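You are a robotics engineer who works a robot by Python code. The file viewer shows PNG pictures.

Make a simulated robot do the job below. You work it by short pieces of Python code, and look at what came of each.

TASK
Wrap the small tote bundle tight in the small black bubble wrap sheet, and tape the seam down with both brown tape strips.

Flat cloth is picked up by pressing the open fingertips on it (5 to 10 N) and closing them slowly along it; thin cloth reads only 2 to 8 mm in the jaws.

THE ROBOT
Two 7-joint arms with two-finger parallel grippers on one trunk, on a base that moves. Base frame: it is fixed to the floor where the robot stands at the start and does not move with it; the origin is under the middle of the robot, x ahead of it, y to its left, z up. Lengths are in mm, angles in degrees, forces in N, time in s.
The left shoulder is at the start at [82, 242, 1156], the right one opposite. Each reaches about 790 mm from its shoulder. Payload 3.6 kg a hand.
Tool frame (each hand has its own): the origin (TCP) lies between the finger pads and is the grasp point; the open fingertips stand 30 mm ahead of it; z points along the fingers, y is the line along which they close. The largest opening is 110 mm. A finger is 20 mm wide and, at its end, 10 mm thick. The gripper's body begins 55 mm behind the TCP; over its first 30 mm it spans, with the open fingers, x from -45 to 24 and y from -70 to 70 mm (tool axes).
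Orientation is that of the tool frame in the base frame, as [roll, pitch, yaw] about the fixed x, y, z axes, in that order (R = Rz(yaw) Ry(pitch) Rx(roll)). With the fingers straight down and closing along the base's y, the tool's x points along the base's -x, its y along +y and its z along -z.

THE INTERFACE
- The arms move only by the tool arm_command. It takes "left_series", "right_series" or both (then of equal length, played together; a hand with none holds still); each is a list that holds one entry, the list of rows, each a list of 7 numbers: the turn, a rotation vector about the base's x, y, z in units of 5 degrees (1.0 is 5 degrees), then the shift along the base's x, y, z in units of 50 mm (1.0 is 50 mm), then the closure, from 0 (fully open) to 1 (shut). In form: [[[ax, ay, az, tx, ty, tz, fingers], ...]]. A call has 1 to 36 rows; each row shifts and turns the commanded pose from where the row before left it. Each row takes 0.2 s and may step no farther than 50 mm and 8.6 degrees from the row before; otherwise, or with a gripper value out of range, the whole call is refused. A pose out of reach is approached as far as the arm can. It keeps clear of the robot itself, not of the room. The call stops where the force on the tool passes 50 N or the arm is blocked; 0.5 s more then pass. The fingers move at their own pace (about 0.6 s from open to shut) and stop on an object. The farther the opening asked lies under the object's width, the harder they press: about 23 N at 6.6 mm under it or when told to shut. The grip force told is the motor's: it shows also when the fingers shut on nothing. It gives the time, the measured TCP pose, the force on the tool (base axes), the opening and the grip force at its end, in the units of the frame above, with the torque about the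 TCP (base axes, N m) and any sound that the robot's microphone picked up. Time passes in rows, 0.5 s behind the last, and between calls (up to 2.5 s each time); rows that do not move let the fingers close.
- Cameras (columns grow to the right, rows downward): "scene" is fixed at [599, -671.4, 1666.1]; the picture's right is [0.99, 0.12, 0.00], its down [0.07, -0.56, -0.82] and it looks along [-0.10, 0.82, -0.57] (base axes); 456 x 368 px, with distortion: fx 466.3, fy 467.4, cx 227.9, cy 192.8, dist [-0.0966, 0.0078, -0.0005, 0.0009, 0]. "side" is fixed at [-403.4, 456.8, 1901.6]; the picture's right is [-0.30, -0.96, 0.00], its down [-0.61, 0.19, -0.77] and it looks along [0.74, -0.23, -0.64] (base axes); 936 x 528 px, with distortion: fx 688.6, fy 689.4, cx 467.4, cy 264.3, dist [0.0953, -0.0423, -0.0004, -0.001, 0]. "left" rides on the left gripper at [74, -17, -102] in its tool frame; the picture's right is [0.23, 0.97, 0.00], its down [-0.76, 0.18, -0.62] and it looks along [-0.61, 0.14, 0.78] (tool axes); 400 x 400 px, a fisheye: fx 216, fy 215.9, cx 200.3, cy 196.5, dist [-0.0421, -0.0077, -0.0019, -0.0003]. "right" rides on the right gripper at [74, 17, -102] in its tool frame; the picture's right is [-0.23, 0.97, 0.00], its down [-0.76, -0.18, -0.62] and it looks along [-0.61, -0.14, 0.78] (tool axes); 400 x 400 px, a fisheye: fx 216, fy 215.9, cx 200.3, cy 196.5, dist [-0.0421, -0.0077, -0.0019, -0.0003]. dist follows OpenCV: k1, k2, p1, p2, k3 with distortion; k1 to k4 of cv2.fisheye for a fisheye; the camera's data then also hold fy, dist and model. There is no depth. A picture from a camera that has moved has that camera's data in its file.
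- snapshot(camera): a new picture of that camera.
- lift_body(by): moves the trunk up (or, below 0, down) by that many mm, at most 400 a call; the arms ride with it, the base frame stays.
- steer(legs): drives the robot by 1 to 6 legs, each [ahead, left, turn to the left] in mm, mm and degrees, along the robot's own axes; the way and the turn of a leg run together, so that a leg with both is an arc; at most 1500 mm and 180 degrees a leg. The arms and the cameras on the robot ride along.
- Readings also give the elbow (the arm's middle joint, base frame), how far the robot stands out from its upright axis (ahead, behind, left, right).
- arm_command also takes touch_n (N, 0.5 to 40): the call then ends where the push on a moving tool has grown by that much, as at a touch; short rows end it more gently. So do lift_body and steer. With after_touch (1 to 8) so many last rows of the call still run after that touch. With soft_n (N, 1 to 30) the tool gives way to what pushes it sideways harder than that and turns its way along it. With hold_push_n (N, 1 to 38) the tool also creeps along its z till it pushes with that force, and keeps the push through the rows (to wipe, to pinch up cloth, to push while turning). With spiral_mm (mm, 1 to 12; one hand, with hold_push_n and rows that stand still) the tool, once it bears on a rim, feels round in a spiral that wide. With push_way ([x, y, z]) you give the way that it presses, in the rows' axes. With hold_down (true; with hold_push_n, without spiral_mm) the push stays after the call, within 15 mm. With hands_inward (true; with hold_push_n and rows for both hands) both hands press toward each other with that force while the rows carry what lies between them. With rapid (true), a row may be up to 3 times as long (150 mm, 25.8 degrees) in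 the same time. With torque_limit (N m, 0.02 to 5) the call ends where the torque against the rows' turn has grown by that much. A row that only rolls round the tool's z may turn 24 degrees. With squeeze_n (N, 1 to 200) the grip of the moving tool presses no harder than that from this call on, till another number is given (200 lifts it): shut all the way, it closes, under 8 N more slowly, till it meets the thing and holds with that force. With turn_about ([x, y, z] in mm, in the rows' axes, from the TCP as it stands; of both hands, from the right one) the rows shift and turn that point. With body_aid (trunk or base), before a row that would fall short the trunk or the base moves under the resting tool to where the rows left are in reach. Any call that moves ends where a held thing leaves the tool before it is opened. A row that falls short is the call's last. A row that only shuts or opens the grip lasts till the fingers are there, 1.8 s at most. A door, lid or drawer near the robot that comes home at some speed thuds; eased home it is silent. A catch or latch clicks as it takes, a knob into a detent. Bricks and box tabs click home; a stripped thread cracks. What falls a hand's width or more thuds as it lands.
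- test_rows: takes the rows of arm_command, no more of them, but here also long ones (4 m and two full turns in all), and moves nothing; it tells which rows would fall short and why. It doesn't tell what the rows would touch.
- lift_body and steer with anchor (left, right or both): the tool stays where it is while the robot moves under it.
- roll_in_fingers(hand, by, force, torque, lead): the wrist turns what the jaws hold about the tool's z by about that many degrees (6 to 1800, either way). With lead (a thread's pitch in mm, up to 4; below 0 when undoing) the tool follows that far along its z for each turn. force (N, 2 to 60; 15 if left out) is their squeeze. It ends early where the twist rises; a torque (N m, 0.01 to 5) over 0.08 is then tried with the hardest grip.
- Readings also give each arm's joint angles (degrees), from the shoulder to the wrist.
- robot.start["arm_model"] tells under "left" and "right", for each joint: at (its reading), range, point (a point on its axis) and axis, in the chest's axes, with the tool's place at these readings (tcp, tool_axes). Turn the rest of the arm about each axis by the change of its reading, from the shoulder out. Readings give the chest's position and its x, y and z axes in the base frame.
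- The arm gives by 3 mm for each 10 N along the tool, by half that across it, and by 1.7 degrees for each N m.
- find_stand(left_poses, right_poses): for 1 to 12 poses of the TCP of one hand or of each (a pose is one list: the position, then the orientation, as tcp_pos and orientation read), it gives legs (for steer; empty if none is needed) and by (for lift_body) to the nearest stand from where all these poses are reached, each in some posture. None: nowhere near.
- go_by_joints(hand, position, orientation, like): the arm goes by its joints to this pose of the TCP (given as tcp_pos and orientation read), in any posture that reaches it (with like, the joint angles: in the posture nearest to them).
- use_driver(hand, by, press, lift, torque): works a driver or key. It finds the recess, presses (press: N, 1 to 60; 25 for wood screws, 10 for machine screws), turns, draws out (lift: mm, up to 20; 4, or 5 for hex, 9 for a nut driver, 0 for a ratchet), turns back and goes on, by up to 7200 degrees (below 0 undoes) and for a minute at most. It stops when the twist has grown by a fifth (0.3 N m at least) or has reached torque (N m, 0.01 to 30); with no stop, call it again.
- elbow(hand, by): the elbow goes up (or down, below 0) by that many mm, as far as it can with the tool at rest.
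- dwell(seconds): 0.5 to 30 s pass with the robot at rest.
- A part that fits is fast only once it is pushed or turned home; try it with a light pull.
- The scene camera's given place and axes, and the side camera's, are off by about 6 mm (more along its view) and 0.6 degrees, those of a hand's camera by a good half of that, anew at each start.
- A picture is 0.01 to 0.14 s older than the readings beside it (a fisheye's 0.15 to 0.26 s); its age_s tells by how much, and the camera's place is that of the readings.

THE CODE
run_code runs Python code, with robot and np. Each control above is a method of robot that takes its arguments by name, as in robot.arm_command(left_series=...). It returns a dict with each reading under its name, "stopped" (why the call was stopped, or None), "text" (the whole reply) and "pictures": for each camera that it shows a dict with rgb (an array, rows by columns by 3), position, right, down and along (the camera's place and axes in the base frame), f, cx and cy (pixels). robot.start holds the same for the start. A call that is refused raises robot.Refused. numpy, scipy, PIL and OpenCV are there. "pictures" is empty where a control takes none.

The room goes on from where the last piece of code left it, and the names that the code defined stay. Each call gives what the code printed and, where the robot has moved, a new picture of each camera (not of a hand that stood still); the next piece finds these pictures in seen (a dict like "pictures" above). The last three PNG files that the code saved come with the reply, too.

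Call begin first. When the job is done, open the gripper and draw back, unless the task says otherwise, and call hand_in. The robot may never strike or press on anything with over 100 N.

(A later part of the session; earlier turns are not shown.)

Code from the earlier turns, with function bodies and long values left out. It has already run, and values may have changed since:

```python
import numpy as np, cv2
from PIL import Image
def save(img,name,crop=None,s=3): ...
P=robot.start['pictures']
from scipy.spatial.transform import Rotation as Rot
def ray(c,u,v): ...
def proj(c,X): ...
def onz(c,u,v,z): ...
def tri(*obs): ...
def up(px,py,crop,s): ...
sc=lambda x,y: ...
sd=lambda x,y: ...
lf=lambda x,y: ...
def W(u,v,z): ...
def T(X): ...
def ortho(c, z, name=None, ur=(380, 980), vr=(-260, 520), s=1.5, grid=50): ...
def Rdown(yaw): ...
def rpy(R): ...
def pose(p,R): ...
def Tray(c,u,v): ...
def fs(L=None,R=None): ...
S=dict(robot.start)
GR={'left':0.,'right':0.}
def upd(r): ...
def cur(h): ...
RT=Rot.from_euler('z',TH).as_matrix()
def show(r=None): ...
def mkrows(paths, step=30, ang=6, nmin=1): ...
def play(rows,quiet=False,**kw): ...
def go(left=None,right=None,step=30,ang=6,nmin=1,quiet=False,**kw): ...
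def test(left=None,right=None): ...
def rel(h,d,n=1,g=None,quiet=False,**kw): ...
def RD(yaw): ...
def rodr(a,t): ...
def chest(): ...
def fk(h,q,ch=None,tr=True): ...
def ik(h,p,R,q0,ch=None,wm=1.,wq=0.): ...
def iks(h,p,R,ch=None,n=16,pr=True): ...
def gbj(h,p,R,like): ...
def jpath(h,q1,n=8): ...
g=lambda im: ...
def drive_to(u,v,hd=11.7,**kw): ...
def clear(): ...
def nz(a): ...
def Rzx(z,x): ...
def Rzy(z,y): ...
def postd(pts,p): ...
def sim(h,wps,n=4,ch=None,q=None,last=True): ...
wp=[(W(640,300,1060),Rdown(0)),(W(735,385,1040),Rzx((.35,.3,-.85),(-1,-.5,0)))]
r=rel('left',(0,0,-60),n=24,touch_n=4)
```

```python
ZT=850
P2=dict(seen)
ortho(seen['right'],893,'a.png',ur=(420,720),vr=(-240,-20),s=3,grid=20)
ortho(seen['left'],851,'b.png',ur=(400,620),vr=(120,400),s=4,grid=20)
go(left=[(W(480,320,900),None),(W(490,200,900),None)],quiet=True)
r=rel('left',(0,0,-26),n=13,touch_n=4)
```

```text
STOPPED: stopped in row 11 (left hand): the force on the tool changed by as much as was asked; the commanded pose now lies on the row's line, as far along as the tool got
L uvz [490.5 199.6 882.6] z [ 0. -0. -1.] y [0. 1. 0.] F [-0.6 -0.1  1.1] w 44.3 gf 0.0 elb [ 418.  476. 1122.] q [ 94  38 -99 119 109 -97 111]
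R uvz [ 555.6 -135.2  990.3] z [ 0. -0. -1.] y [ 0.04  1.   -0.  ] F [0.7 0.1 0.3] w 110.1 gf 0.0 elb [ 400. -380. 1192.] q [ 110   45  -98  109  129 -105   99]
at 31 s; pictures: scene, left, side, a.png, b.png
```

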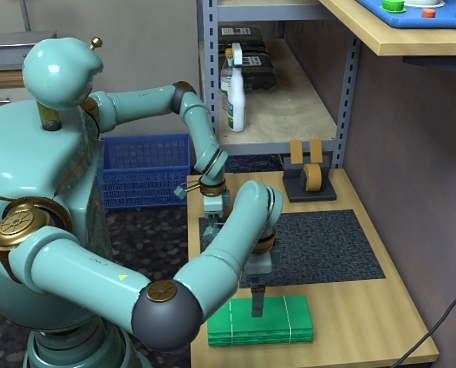

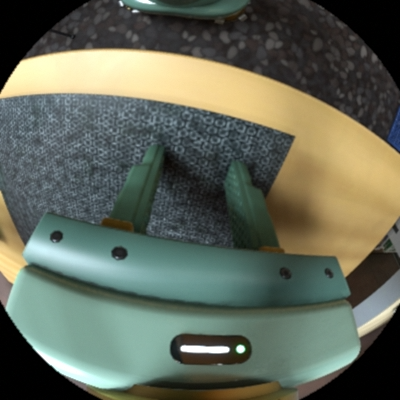

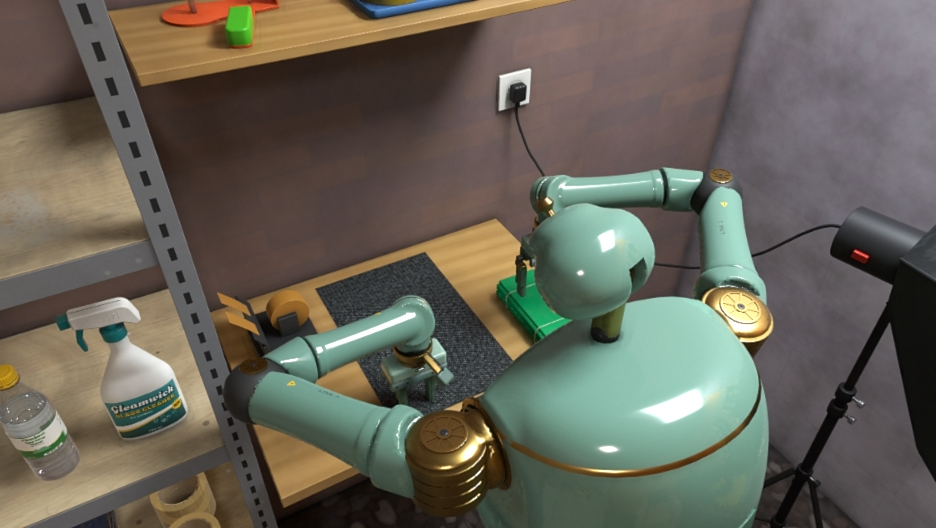

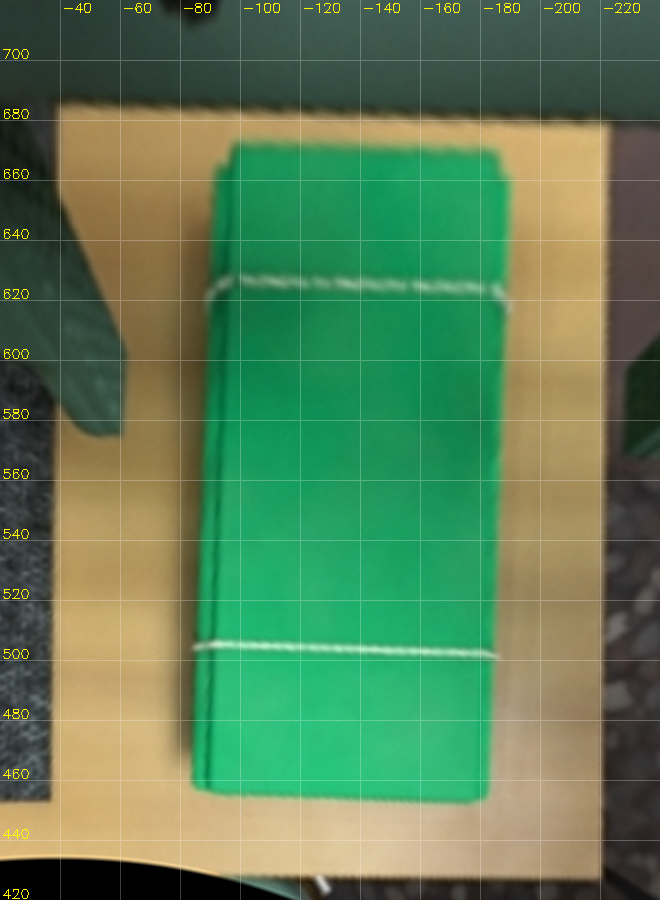

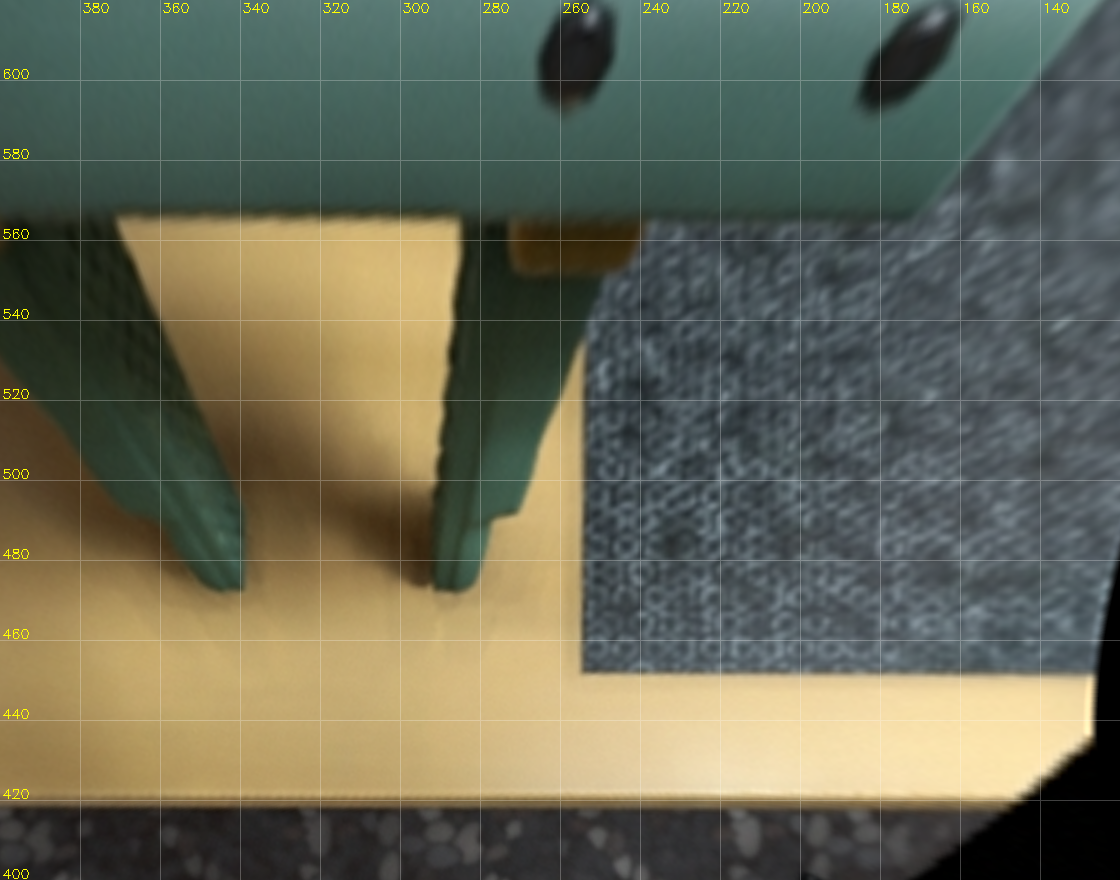

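```python
go(left=[(W(490,200,930),None),(W(440,300,1000),None,0)],quiet=True)
drive_to(70,25);
go(right=(W(562,-136.5,940),Rdown(-2)));clear()
```

```text
L uvz [431.6 264.1 999.5] z [-0.  0. -1.] y [0. 1. 0.] F [ 0.3 -0.6 -0.2] w 110.0 gf 0.1 elb [ 315.  535. 1191.] q [ 113   62  -97  135  132 -108  107]
R uvz [ 545.5 -169.7  989.8] z [ 0. -0. -1.] y [ 0.04  1.   -0.  ] F [ 0.  -0.8 -0.3] w 110.1 gf 0.0 elb [ 395. -413. 1196.] q [ 110   45  -98  109  129 -105   99]
base [69.6 25.   0. ] 12.0 chest [ 132.5   25.5 1158.6]
L uvz [432.5 265.9 999.9] z [-0. -0. -1.] y [-0.  1. -0.] F [ 0.5 -0.1  0.6] w 110.0 gf 0.3 elb [ 314.  534. 1193.] q [ 113   62  -97  135  132 -108  107]
R uvz [ 562.9 -135.4  940.5] z [ 0. -0. -1.] y [ 0.04  1.   -0.  ] F [ 0.1 -0.7  1.2] w 110.1 gf 0.0 elb [ 417. -384. 1164.] q [ 103   38  -99  104  122 -100   98]
 post dist (axis) 140.0
 right min v -382.0
at 35 s; pictures: scene, right, left, side
```

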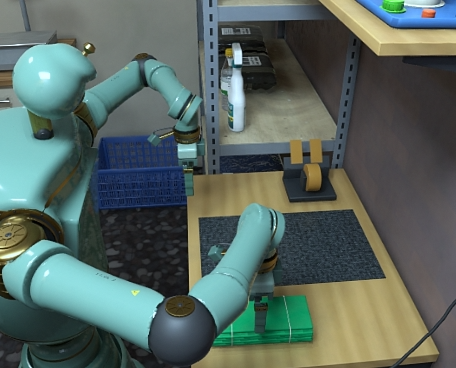

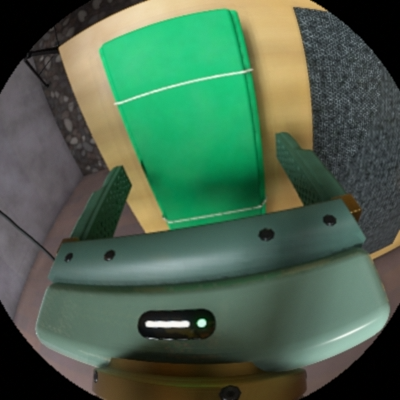

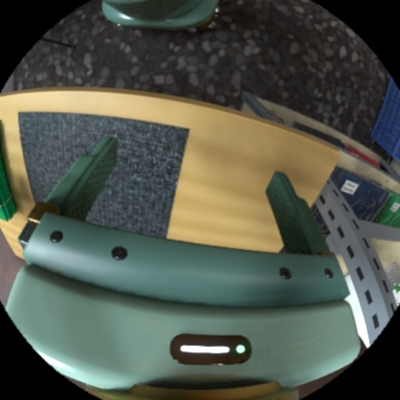

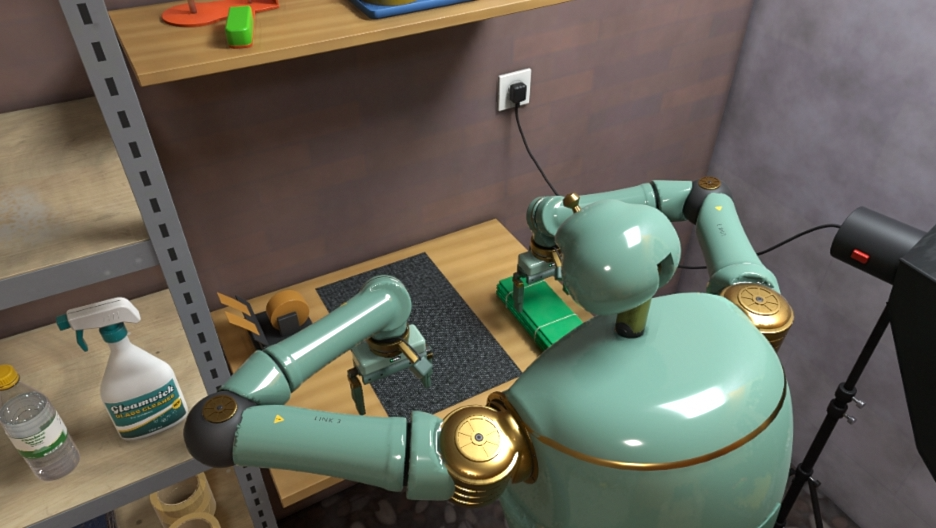

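```python
im=ortho(seen['right'],893,None,ur=(460,680),vr=(-240,-20),s=4,grid=20);Image.fromarray(im).save('a.png')
im=ortho(seen['right'],910,None,ur=(460,680),vr=(-240,-20),s=4,grid=20);Image.fromarray(im).save('b.png')
```

```text
at 35 s; pictures: a.png, b.png
```

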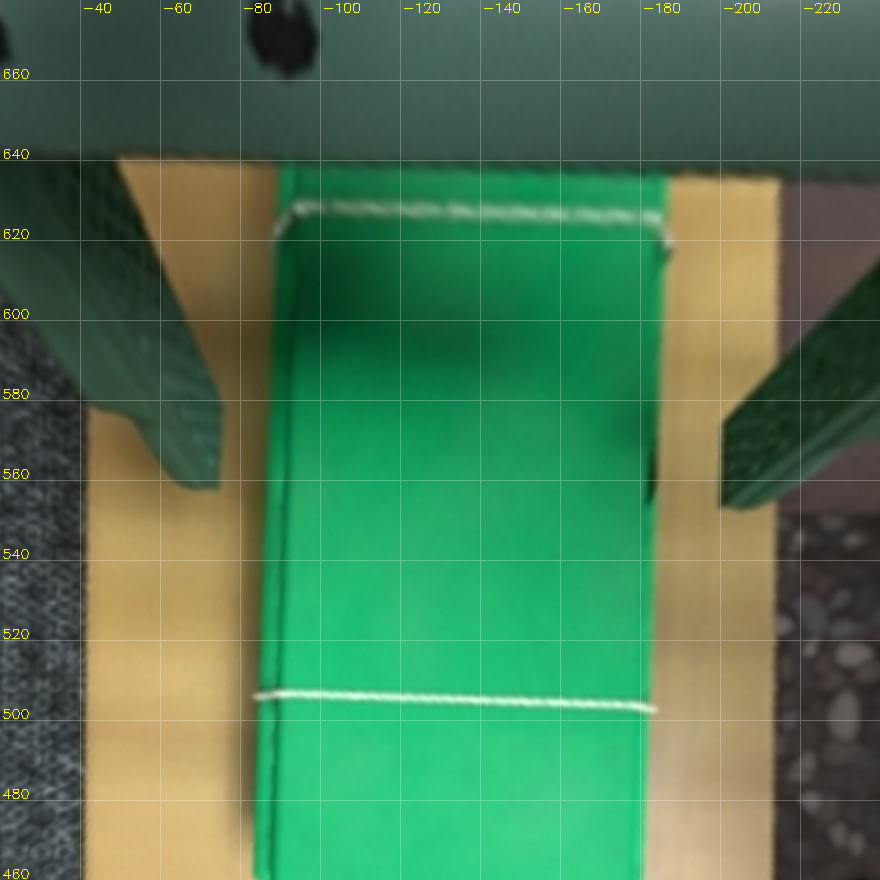

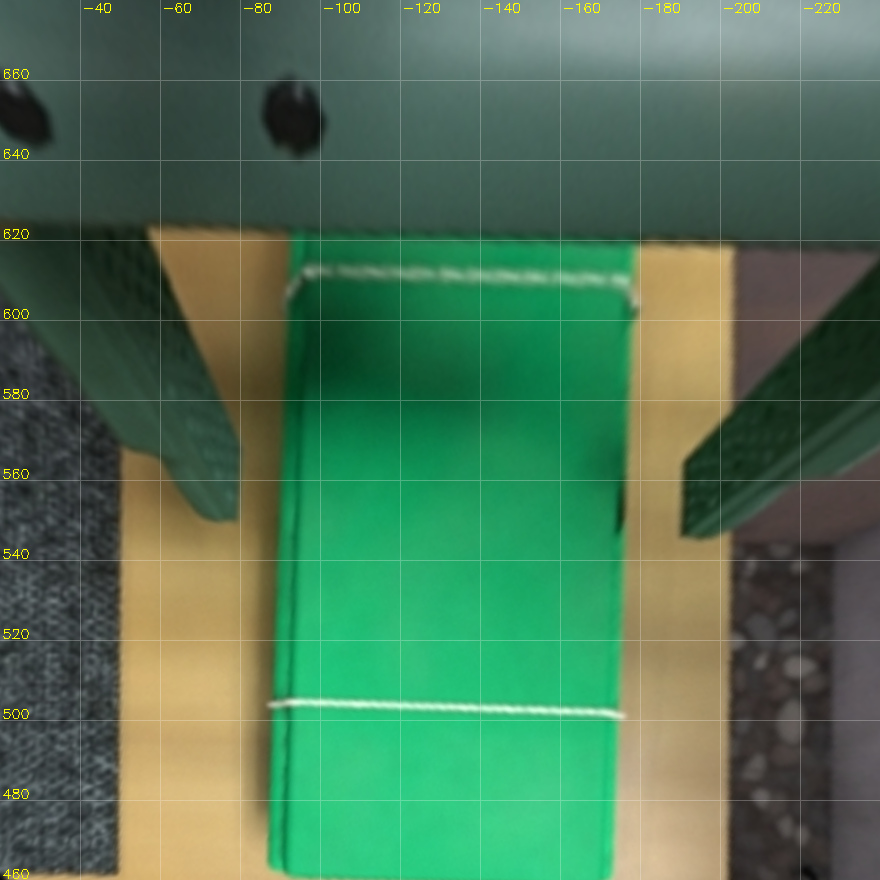

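```python
r=go(right=(W(563,-135.5,887),Rdown(-2)),step=5,touch_n=4)
if not r['stopped']:
    r=play({'right':[[0,0,0,0,0,0,1.]]*4},squeeze_n=15)
    r=rel('right',(0,0,40),n=4)
    r=upd(robot.dwell(seconds=1.5));show(r);print(r['right_moment'])
```

```text
L uvz [432.4 265.8 999.8] z [-0. -0. -1.] y [-0.  1. -0.] F [ 0.2 -0.4  0.7] w 110.0 gf 0.1 elb [ 314.  534. 1193.] q [ 113   62  -97  135  132 -108  107]
R uvz [ 561.4 -134.4  886.1] z [ 0. -0. -1.] y [ 0.04  1.   -0.  ] F [-0.5  0.2 -0.7] w 110.1 gf 0.0 elb [ 418. -379. 1131.] q [  96   38 -100  102  113  -95   96]
L uvz [432.5 265.8 999.8] z [-0. -0. -1.] y [-0.  1. -0.] F [-0.2 -0.1  0.1] w 110.0 gf 0.1 elb [ 314.  534. 1193.] q [ 113   62  -97  135  132 -108  107]
R uvz [ 561.9 -134.3  886.3] z [-0.01 -0.   -1.  ] y [ 0.04  1.   -0.  ] F [-0.3 -0.8  1.1] w 89.5 gf 6.7 elb [ 421. -378. 1134.] q [  96   37 -100  102  114  -95   96]
L uvz [432.5 265.7 999.8] z [-0. -0. -1.] y [-0.  1. -0.] F [0.8 0.2 0.2] w 110.0 gf 0.0 elb [ 314.  534. 1193.] q [ 113   62  -97  135  132 -108  107]
R uvz [ 560.6 -136.8  925.4] z [-0.01 -0.   -1.  ] y [ 0.03  1.   -0.  ] F [-1.  -0.3 -2.2] w 79.0 gf 9.7 elb [ 421. -382. 1158.] q [101  38 -99 103 120 -99  97]
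L uvz [432.5 265.8 999.8] z [-0. -0. -1.] y [-0.  1. -0.] F [-0.  -0.2  1.2] w 110.0 gf 0.0 elb [ 314.  534. 1193.] q [ 113   62  -97  135  132 -108  107]
R uvz [ 560.6 -136.3  925.3] z [-0.01 -0.   -1.  ] y [ 0.03  1.   -0.  ] F [-0.3 -0.4 -1.8] w 72.7 gf 12.4 elb [ 421. -382. 1158.] q [101  38 -99 103 120 -98  98]
[-0.02, -0.01, -0.01]
at 42 s; pictures: scene, right, side
```

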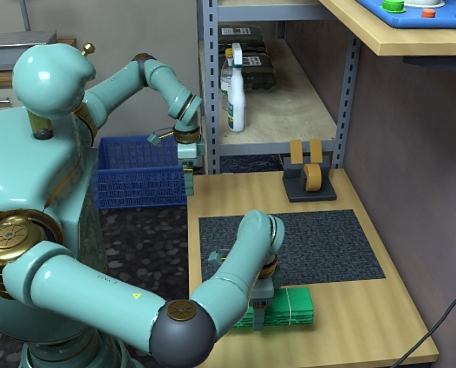

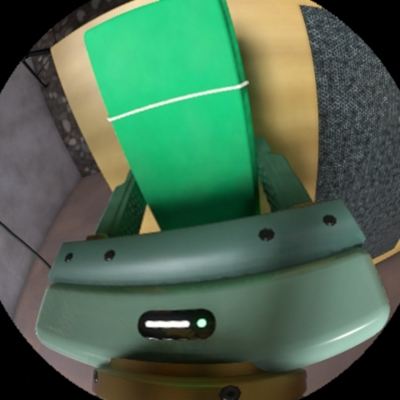

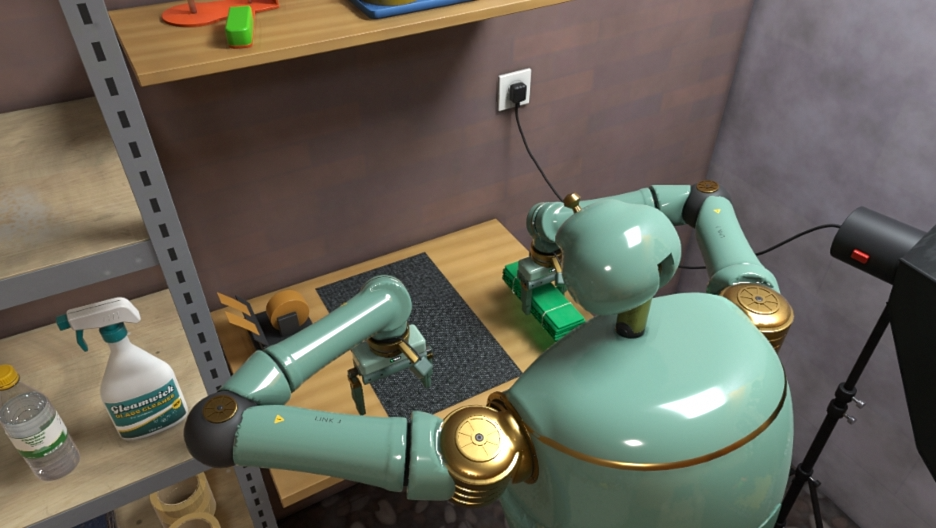

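```python
save(seen['scene']['rgb'],'a.png',(190,250,340,368),7)
save(seen['side']['rgb'],'b.png',(470,220,620,370),6)
r=play({'right':[[0,0,0,0,0,0,1.]]*5},squeeze_n=8)
r=upd(robot.dwell(seconds=2));show(r);print(r['text'])
```

```text
L uvz [432.5 265.8 999.8] z [-0. -0. -1.] y [-0.  1. -0.] F [ 0.5 -0.9  1.1] w 110.0 gf 0.0 elb [ 314.  534. 1193.] q [ 113   62  -97  135  132 -108  107]
R uvz [ 560.3 -134.1  925.3] z [-0.01 -0.   -1.  ] y [ 0.03  1.   -0.  ] F [-0.9 -0.2 -2. ] w 74.8 gf 9.3 elb [ 418. -383. 1155.] q [101  38 -99 103 120 -99  98]
L uvz [432.5 265.8 999.8] z [-0. -0. -1.] y [-0.  1. -0.] F [ 0.1 -0.6  0.7] w 110.0 gf 0.1 elb [ 314.  534. 1193.] q [ 113   62  -97  135  132 -108  107]
R uvz [ 560.4 -134.1  925.3] z [-0.01 -0.   -1.  ] y [ 0.03  1.   -0.  ] F [-0.3 -0.6 -2.7] w 75.3 gf 9.7 elb [ 418. -383. 1155.] q [101  38 -99 103 120 -99  98]
time: 45.0
left_tcp_pos: [369.6, 348.0, 999.8]
left_orientation: [-179.9, -0.2, -168.3]
left_force: [0.2, -0.6, 0.7]
left_mean force: [0.07, -0.05, 0.04]
left_moment: [-0.01, 0.0, -0.02]
left_grip_width: 110.0
left_gripper_force: 0.1
left_joint angles: [113.0, 61.9, -96.6, 135.1, 132.4, -108.1, 106.9]
left_elbow: [199.8, 586.3, 1193.3]
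right_tcp_pos: [576.0, -17.7, 925.3]
right_orientation: [-179.8, -0.5, -170.2]
right_force: [-0.2, -0.7, -2.7]
right_mean force: [0.13, 0.08, -1.63]
right_moment: [0.01, -0.02, 0.02]
right_grip_width: 75.3
right_gripper_force: 9.7
right_joint angles: [101.4, 38.1, -99.0, 103.2, 119.8, -98.6, 97.5]
right_elbow: [487.2, -289.8, 1155.1]
trunk travel left (down, up): [-272.0, 491.0]
robot x, y, heading: [63.1, 38.9, 12.0]
stands out: [547.0, 323.0, 567.0, 478.0]
chest position: [125.0, 54.3, 1158.3]
chest axes: [[0.9627, 0.2067, -0.1746], [-0.2099, 0.9777, 0.0], [0.1707, 0.0367, 0.9846]]
stops so far: 1
at 45 s; pictures: scene, side, a.png, b.png
```

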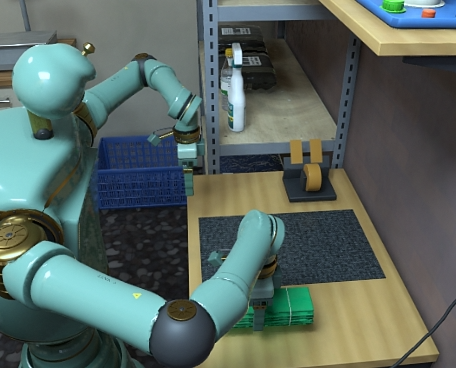

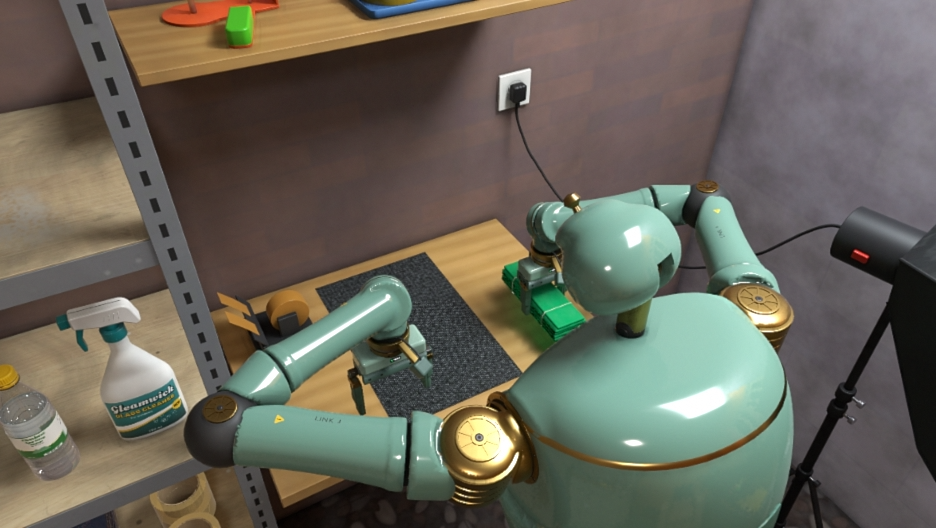

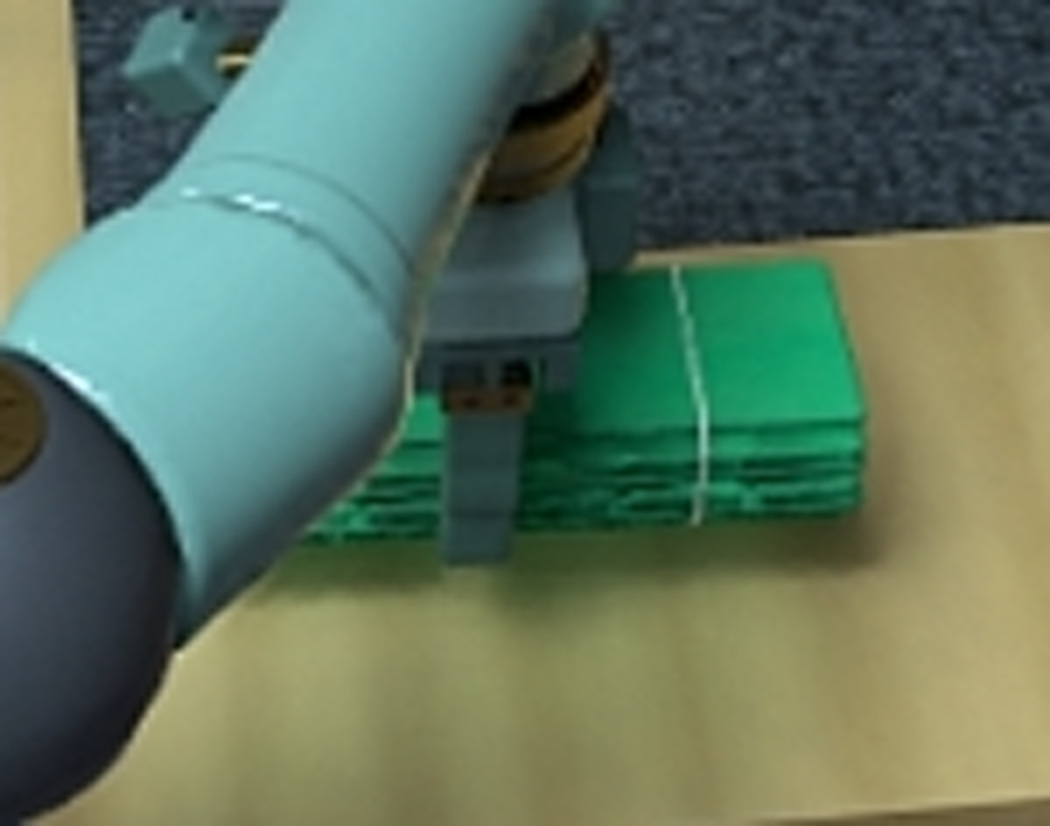

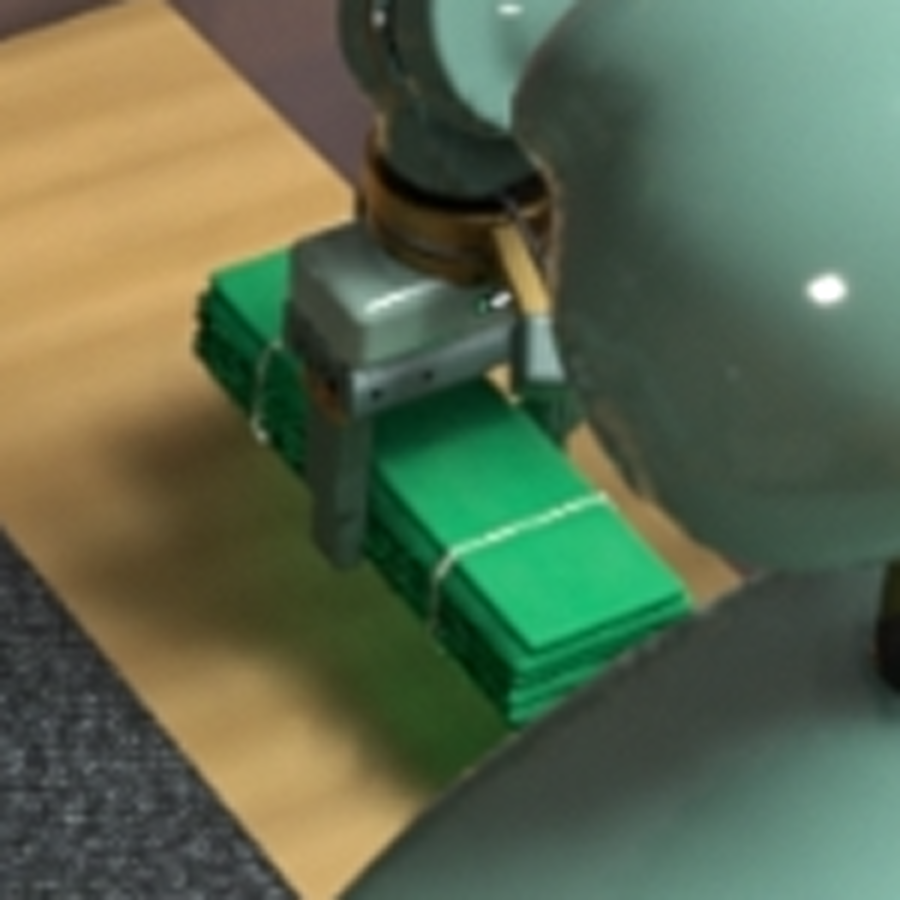

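```python
rel('right',(0,0,40),n=2,quiet=True)
wp=[(W(470,180,950),Rdown(0),0.),(W(472,117,900),Rdown(0),0.)]
sim('left',wp+[(W(430,117,882),None)]);
go(left=wp)
r=rel('left',(0,0,-24),n=12,touch_n=4)
```

```text
l [470. 180. 950.] err 0.0 margin 11 post 94 elb [ 400.  459. 1169.] wrist [ 470.  180. 1140.] [ 104   42  -98  124  121 -102  113]
l [472. 117. 900.] err 0.0 margin 21 post 93 elb [ 434.  401. 1133.] wrist [ 472.  117. 1090.] [ 96  30 -99 118 113 -99 119]
l [430. 117. 882.] err 0.0 margin 19 post 112 elb [ 432.  403. 1119.] wrist [ 430.  117. 1072.] [  94   30 -101  125  108  -98  126]
L uvz [471.4 116.  899.2] z [-0.01  0.   -1.  ] y [0. 1. 0.] F [-1.   0.6  0.3] w 110.0 gf 0.1 elb [ 435.  396. 1144.] q [  98   29 -101  117  113  -96  118]
R uvz [ 564.1 -135.5  965.5] z [-0.01 -0.   -1.  ] y [ 0.03  1.   -0.  ] F [0.4 0.1 0.6] w 23.4 gf 0.0 elb [ 415. -384. 1182.] q [ 107   38  -99  103  126 -102   99]
STOPPED: stopped in row 11 (left hand): the force on the tool changed by as much as was asked; the commanded pose now lies on the row's line, as far along as the tool got
L uvz [470.6 116.9 881.9] z [-0.  0. -1.] y [0. 1. 0.] F [-0.4 -0.5  3.2] w 110.0 gf 0.1 elb [ 435.  396. 1130.] q [  96   29 -102  117  109  -95  117]
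R uvz [ 563.4 -135.7  965.6] z [-0.01 -0.   -1.  ] y [ 0.03  1.   -0.  ] F [-0.5 -0.4  1.3] w 0.0 gf 2.7 elb [ 415. -384. 1182.] q [ 107   38  -99  103  126 -102   99]
at 52 s; pictures: scene, right, left, side
```

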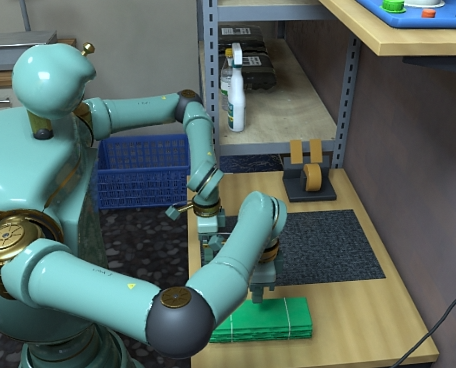

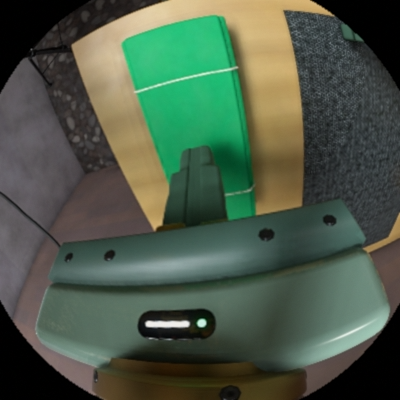

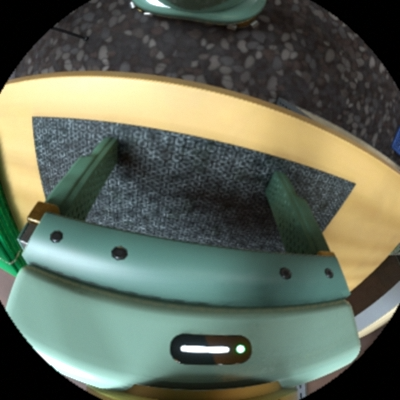

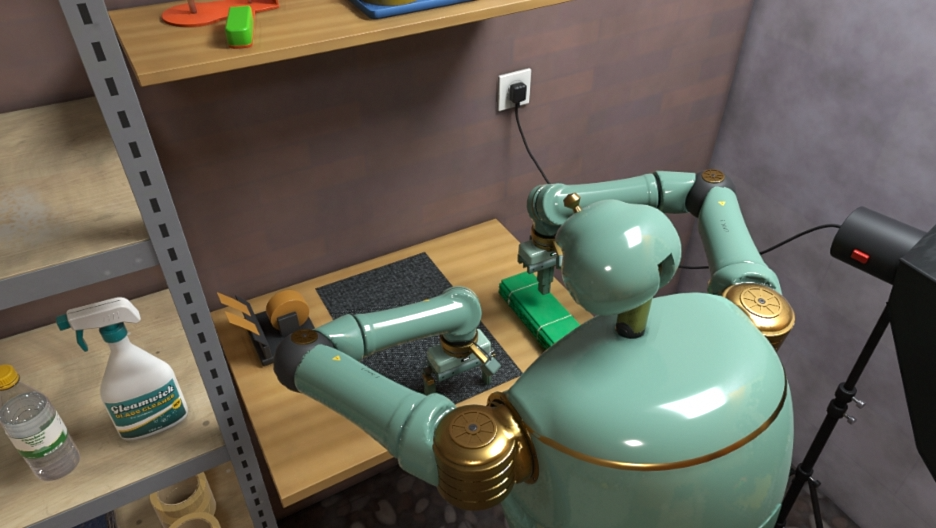

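```python
def play(rows,quiet=False,**kw):
    n=len(next(iter(rows.values())))
    for a in range(0,n,36):
        r=upd(robot.arm_command(**{h+'_series':[rows[h][a:a+36]] for h in rows},**kw))
        for h in rows: GR[h]=min(1.,max(0.,rows[h][a:a+36][-1][6]))
        extra(r)
        if r['stopped']: break
    if not quiet: show()
    return r
KNOWN=('time','left_','right_','trunk travel','robot x','stands out','chest ','stops so far')
def extra(r):
    for l in r['text'].split('\n'):
        if l.strip() and not l.startswith(KNOWN): print('>>',l)
def show(r=None):
    if r is not None: extra(r)
    for h in('left','right'):
        p,R=cur(h);Rt=RT.T@R
        print(h[0].upper(),T(p),'z',Rt[:,2].round(2),'y',Rt[:,1].round(2),'F',T(S[h+'_force']),'w',S[h+'_grip_width'],'gf',S[h+'_gripper_force'],'elb',T(S[h+'_elbow']).round(),'q',np.round(S[h+'_joint angles']).astype(int))
a=ortho(seen['right'],893,None,ur=(420,700),vr=(-220,-40),s=3,grid=20)
r=play({'right':[[0,0,0,0,0,0,0.]]*4},squeeze_n=200)
r=upd(robot.dwell(seconds=5))
c=robot.snapshot(camera='right')['pictures']['right']
b=ortho(c,893,None,ur=(420,700),vr=(-220,-40),s=3,grid=20)
Image.fromarray(np.concatenate([a,b],1)).save('a.png')
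```

```text
>> right joints allow a turn about the tool's z of: [100.0, -300.0]
L [470.6 117.  881.9] z [-0.  0. -1.] y [0. 1. 0.] F [-0.8  0.6  2.2] w 110.0 gf 0.0 elb [ 435.  396. 1130.] q [  96   29 -102  117  109  -95  117]
R [ 563.5 -135.8  965.8] z [-0.01 -0.   -1.  ] y [ 0.03  1.   -0.  ] F [-0.6 -0.4  0.3] w 109.9 gf 0.1 elb [ 415. -384. 1182.] q [ 107   38  -99  103  127 -102   99]
at 58 s; pictures: scene, right, side, a.png
```

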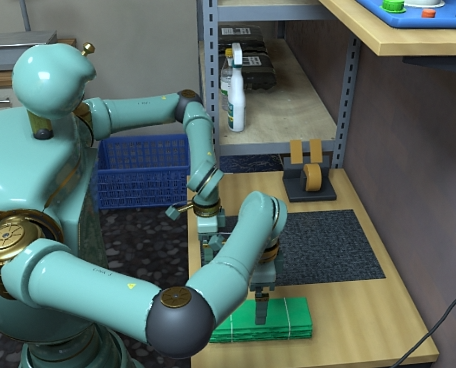

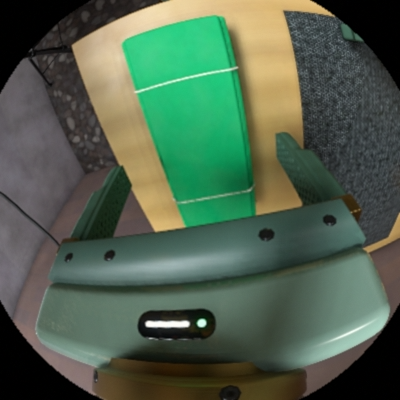

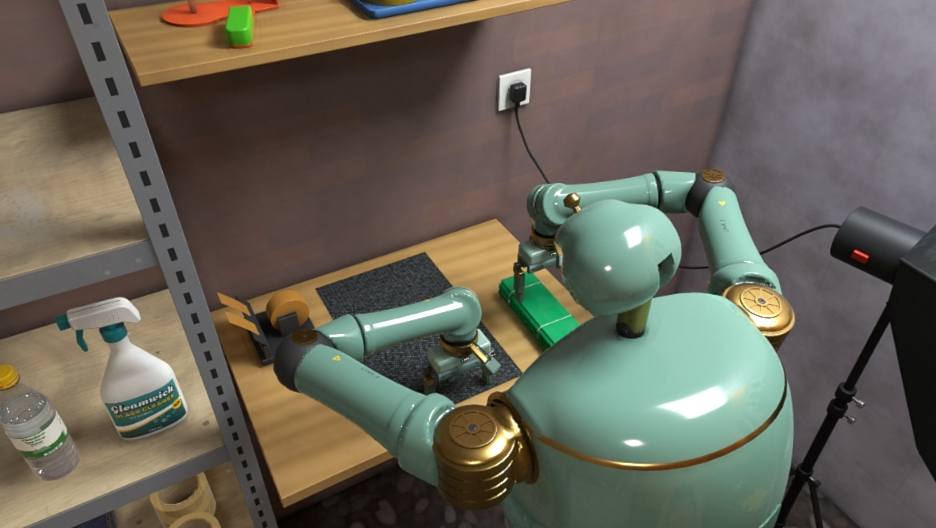

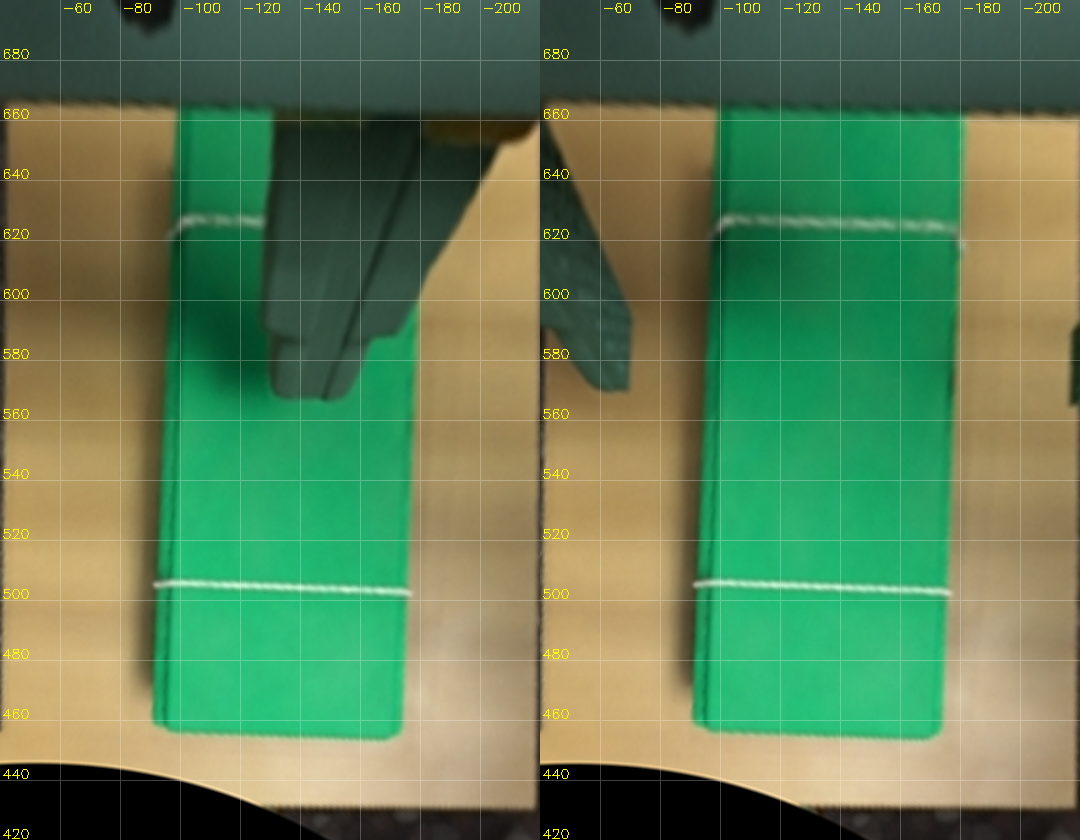

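```python
KNOWN=KNOWN+('left joints allow','right joints allow')
r=rel('left',(-42,0,0),n=10,hold_push_n=4)
```

```text
L [428.5 115.3 880.5] z [-0.  0. -1.] y [0. 1. 0.] F [-0.3  0.4  3.5] w 110.0 gf 0.0 elb [ 432.  400. 1133.] q [  97   29 -104  125  107  -95  125]
R [ 561.5 -135.4  965.9] z [-0.01 -0.   -1.  ] y [ 0.03  1.   -0.  ] F [-0.3 -0.5 -0.5] w 109.9 gf 0.0 elb [ 415. -384. 1182.] q [ 107   38  -99  103  127 -102   99]
at 61 s; pictures: scene, left, side
```

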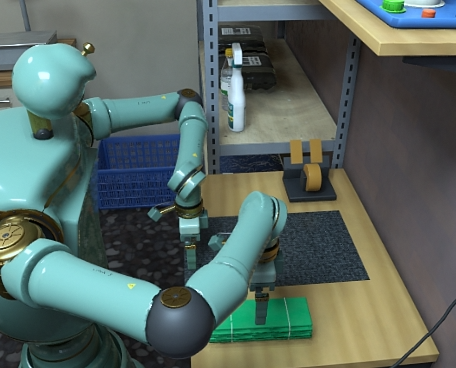

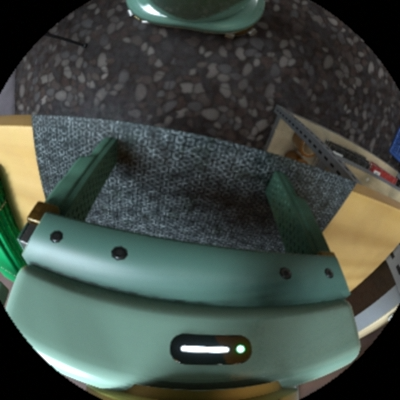

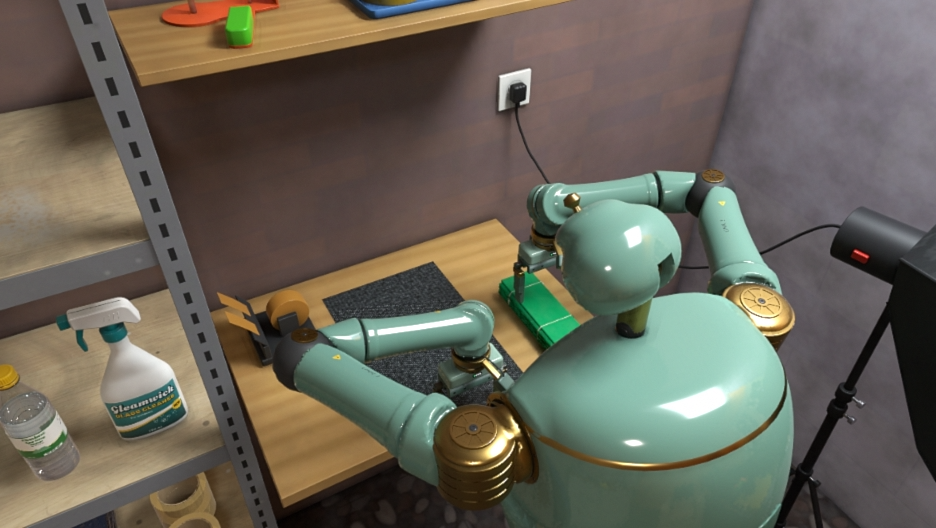

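```python
go(left=[(W(429,116,895),None),(W(474,116,895),None),(W(474,116,885),None)],quiet=True)
r=rel('left',(0,0,-8),n=4,touch_n=3,quiet=True)
r=rel('left',(-44,0,0),n=11,hold_push_n=4)
go(left=[(W(430,116,900),None),(W(440,260,980),None)],right=[(None,None),(W(500,-135,1000),None)])
save(seen['scene']['rgb'],'a.png',(150,180,400,330),5)
```

```text
>> stopped in row 3 (left hand): the force on the tool changed by as much as was asked; the commanded pose now lies on the row's line, as far along as the tool got
L [431.2 117.7 883.6] z [ 0. -0. -1.] y [ 0.  1. -0.] F [ 0.5 -0.   3.6] w 110.0 gf 0.0 elb [ 431.  400. 1136.] q [  97   30 -104  125  107  -94  125]
R [ 561.6 -135.3  965.9] z [-0.01 -0.   -1.  ] y [ 0.03  1.   -0.  ] F [ 0.3 -0.2 -0.5] w 109.9 gf 0.1 elb [ 414. -384. 1180.] q [ 107   38  -99  103  127 -102   99]
L [437.7 259.1 978.1] z [ 0. -0. -1.] y [ 0.  1. -0.] F [-0.1  0.5 -0.3] w 110.0 gf 0.1 elb [ 327.  524. 1187.] q [ 112   60 -101  134  126 -103  105]
R [ 500.4 -135.4 1002.5] z [-0.01 -0.   -1.  ] y [ 0.03  1.   -0.  ] F [0.4 0.3 0.4] w 109.9 gf 0.1 elb [ 396. -404. 1210.] q [ 114   43 -100  118  132 -103  109]
at 68 s; pictures: scene, right, left, side, a.png
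```

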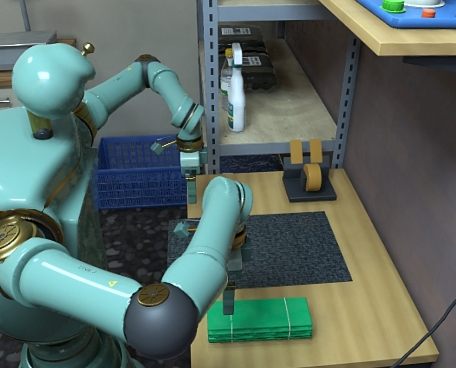

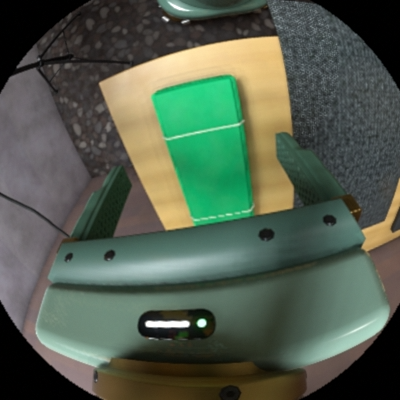

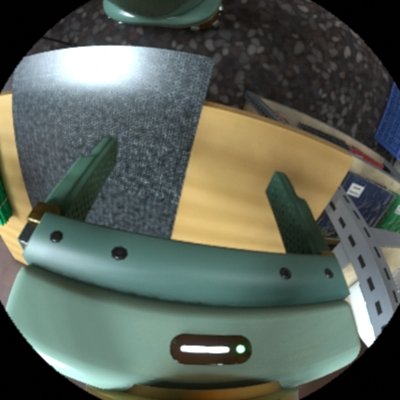

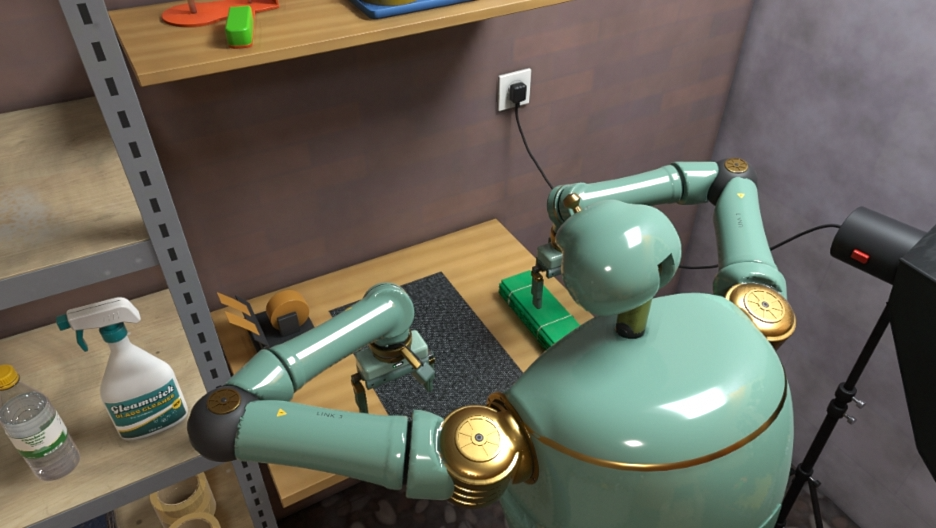

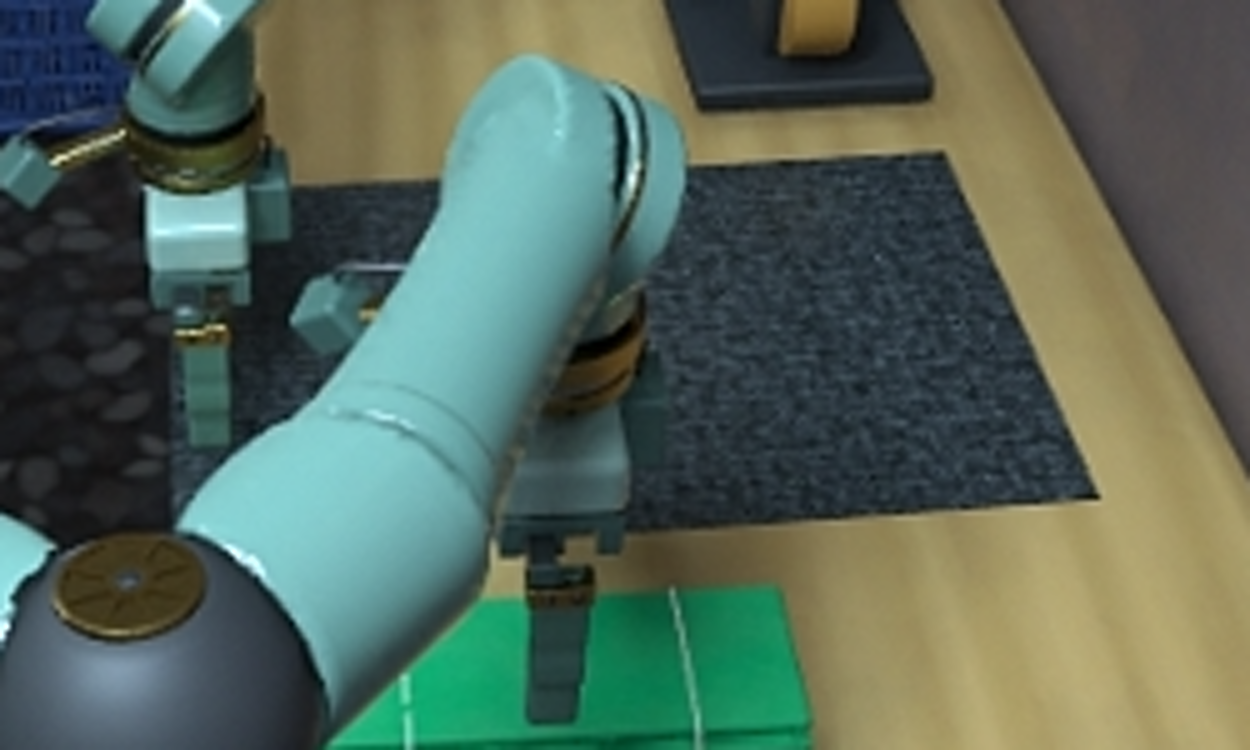

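```python
P3=dict(seen)
print('table near right',T(onz(P3['right'],99,81,850)),T(onz(P2['right'],80,47,850)))
print('table near left',T(onz(P3['left'],352,155,850)),T(onz(P2['left'],386,156,850)),T(onz(P['left'],252.5,96.3,850)))
ortho(P3['left'],851,'a.png',ur=(320,600),vr=(-60,520),s=2,grid=20)
ortho(P3['right'],851,'b.png',ur=(320,800),vr=(-280,200),s=2,grid=20)
save(P3['side']['rgb'],'c.png',(200,200,620,520),3)
```

```text
table near right [ 414.1 -241.6  850. ] [ 413.9 -241.8  850. ]
table near left [417.6 476.3 850. ] [421.9 487.1 850. ] [420.4 481.9 850. ]
at 68 s; pictures: a.png, b.png, c.png
```

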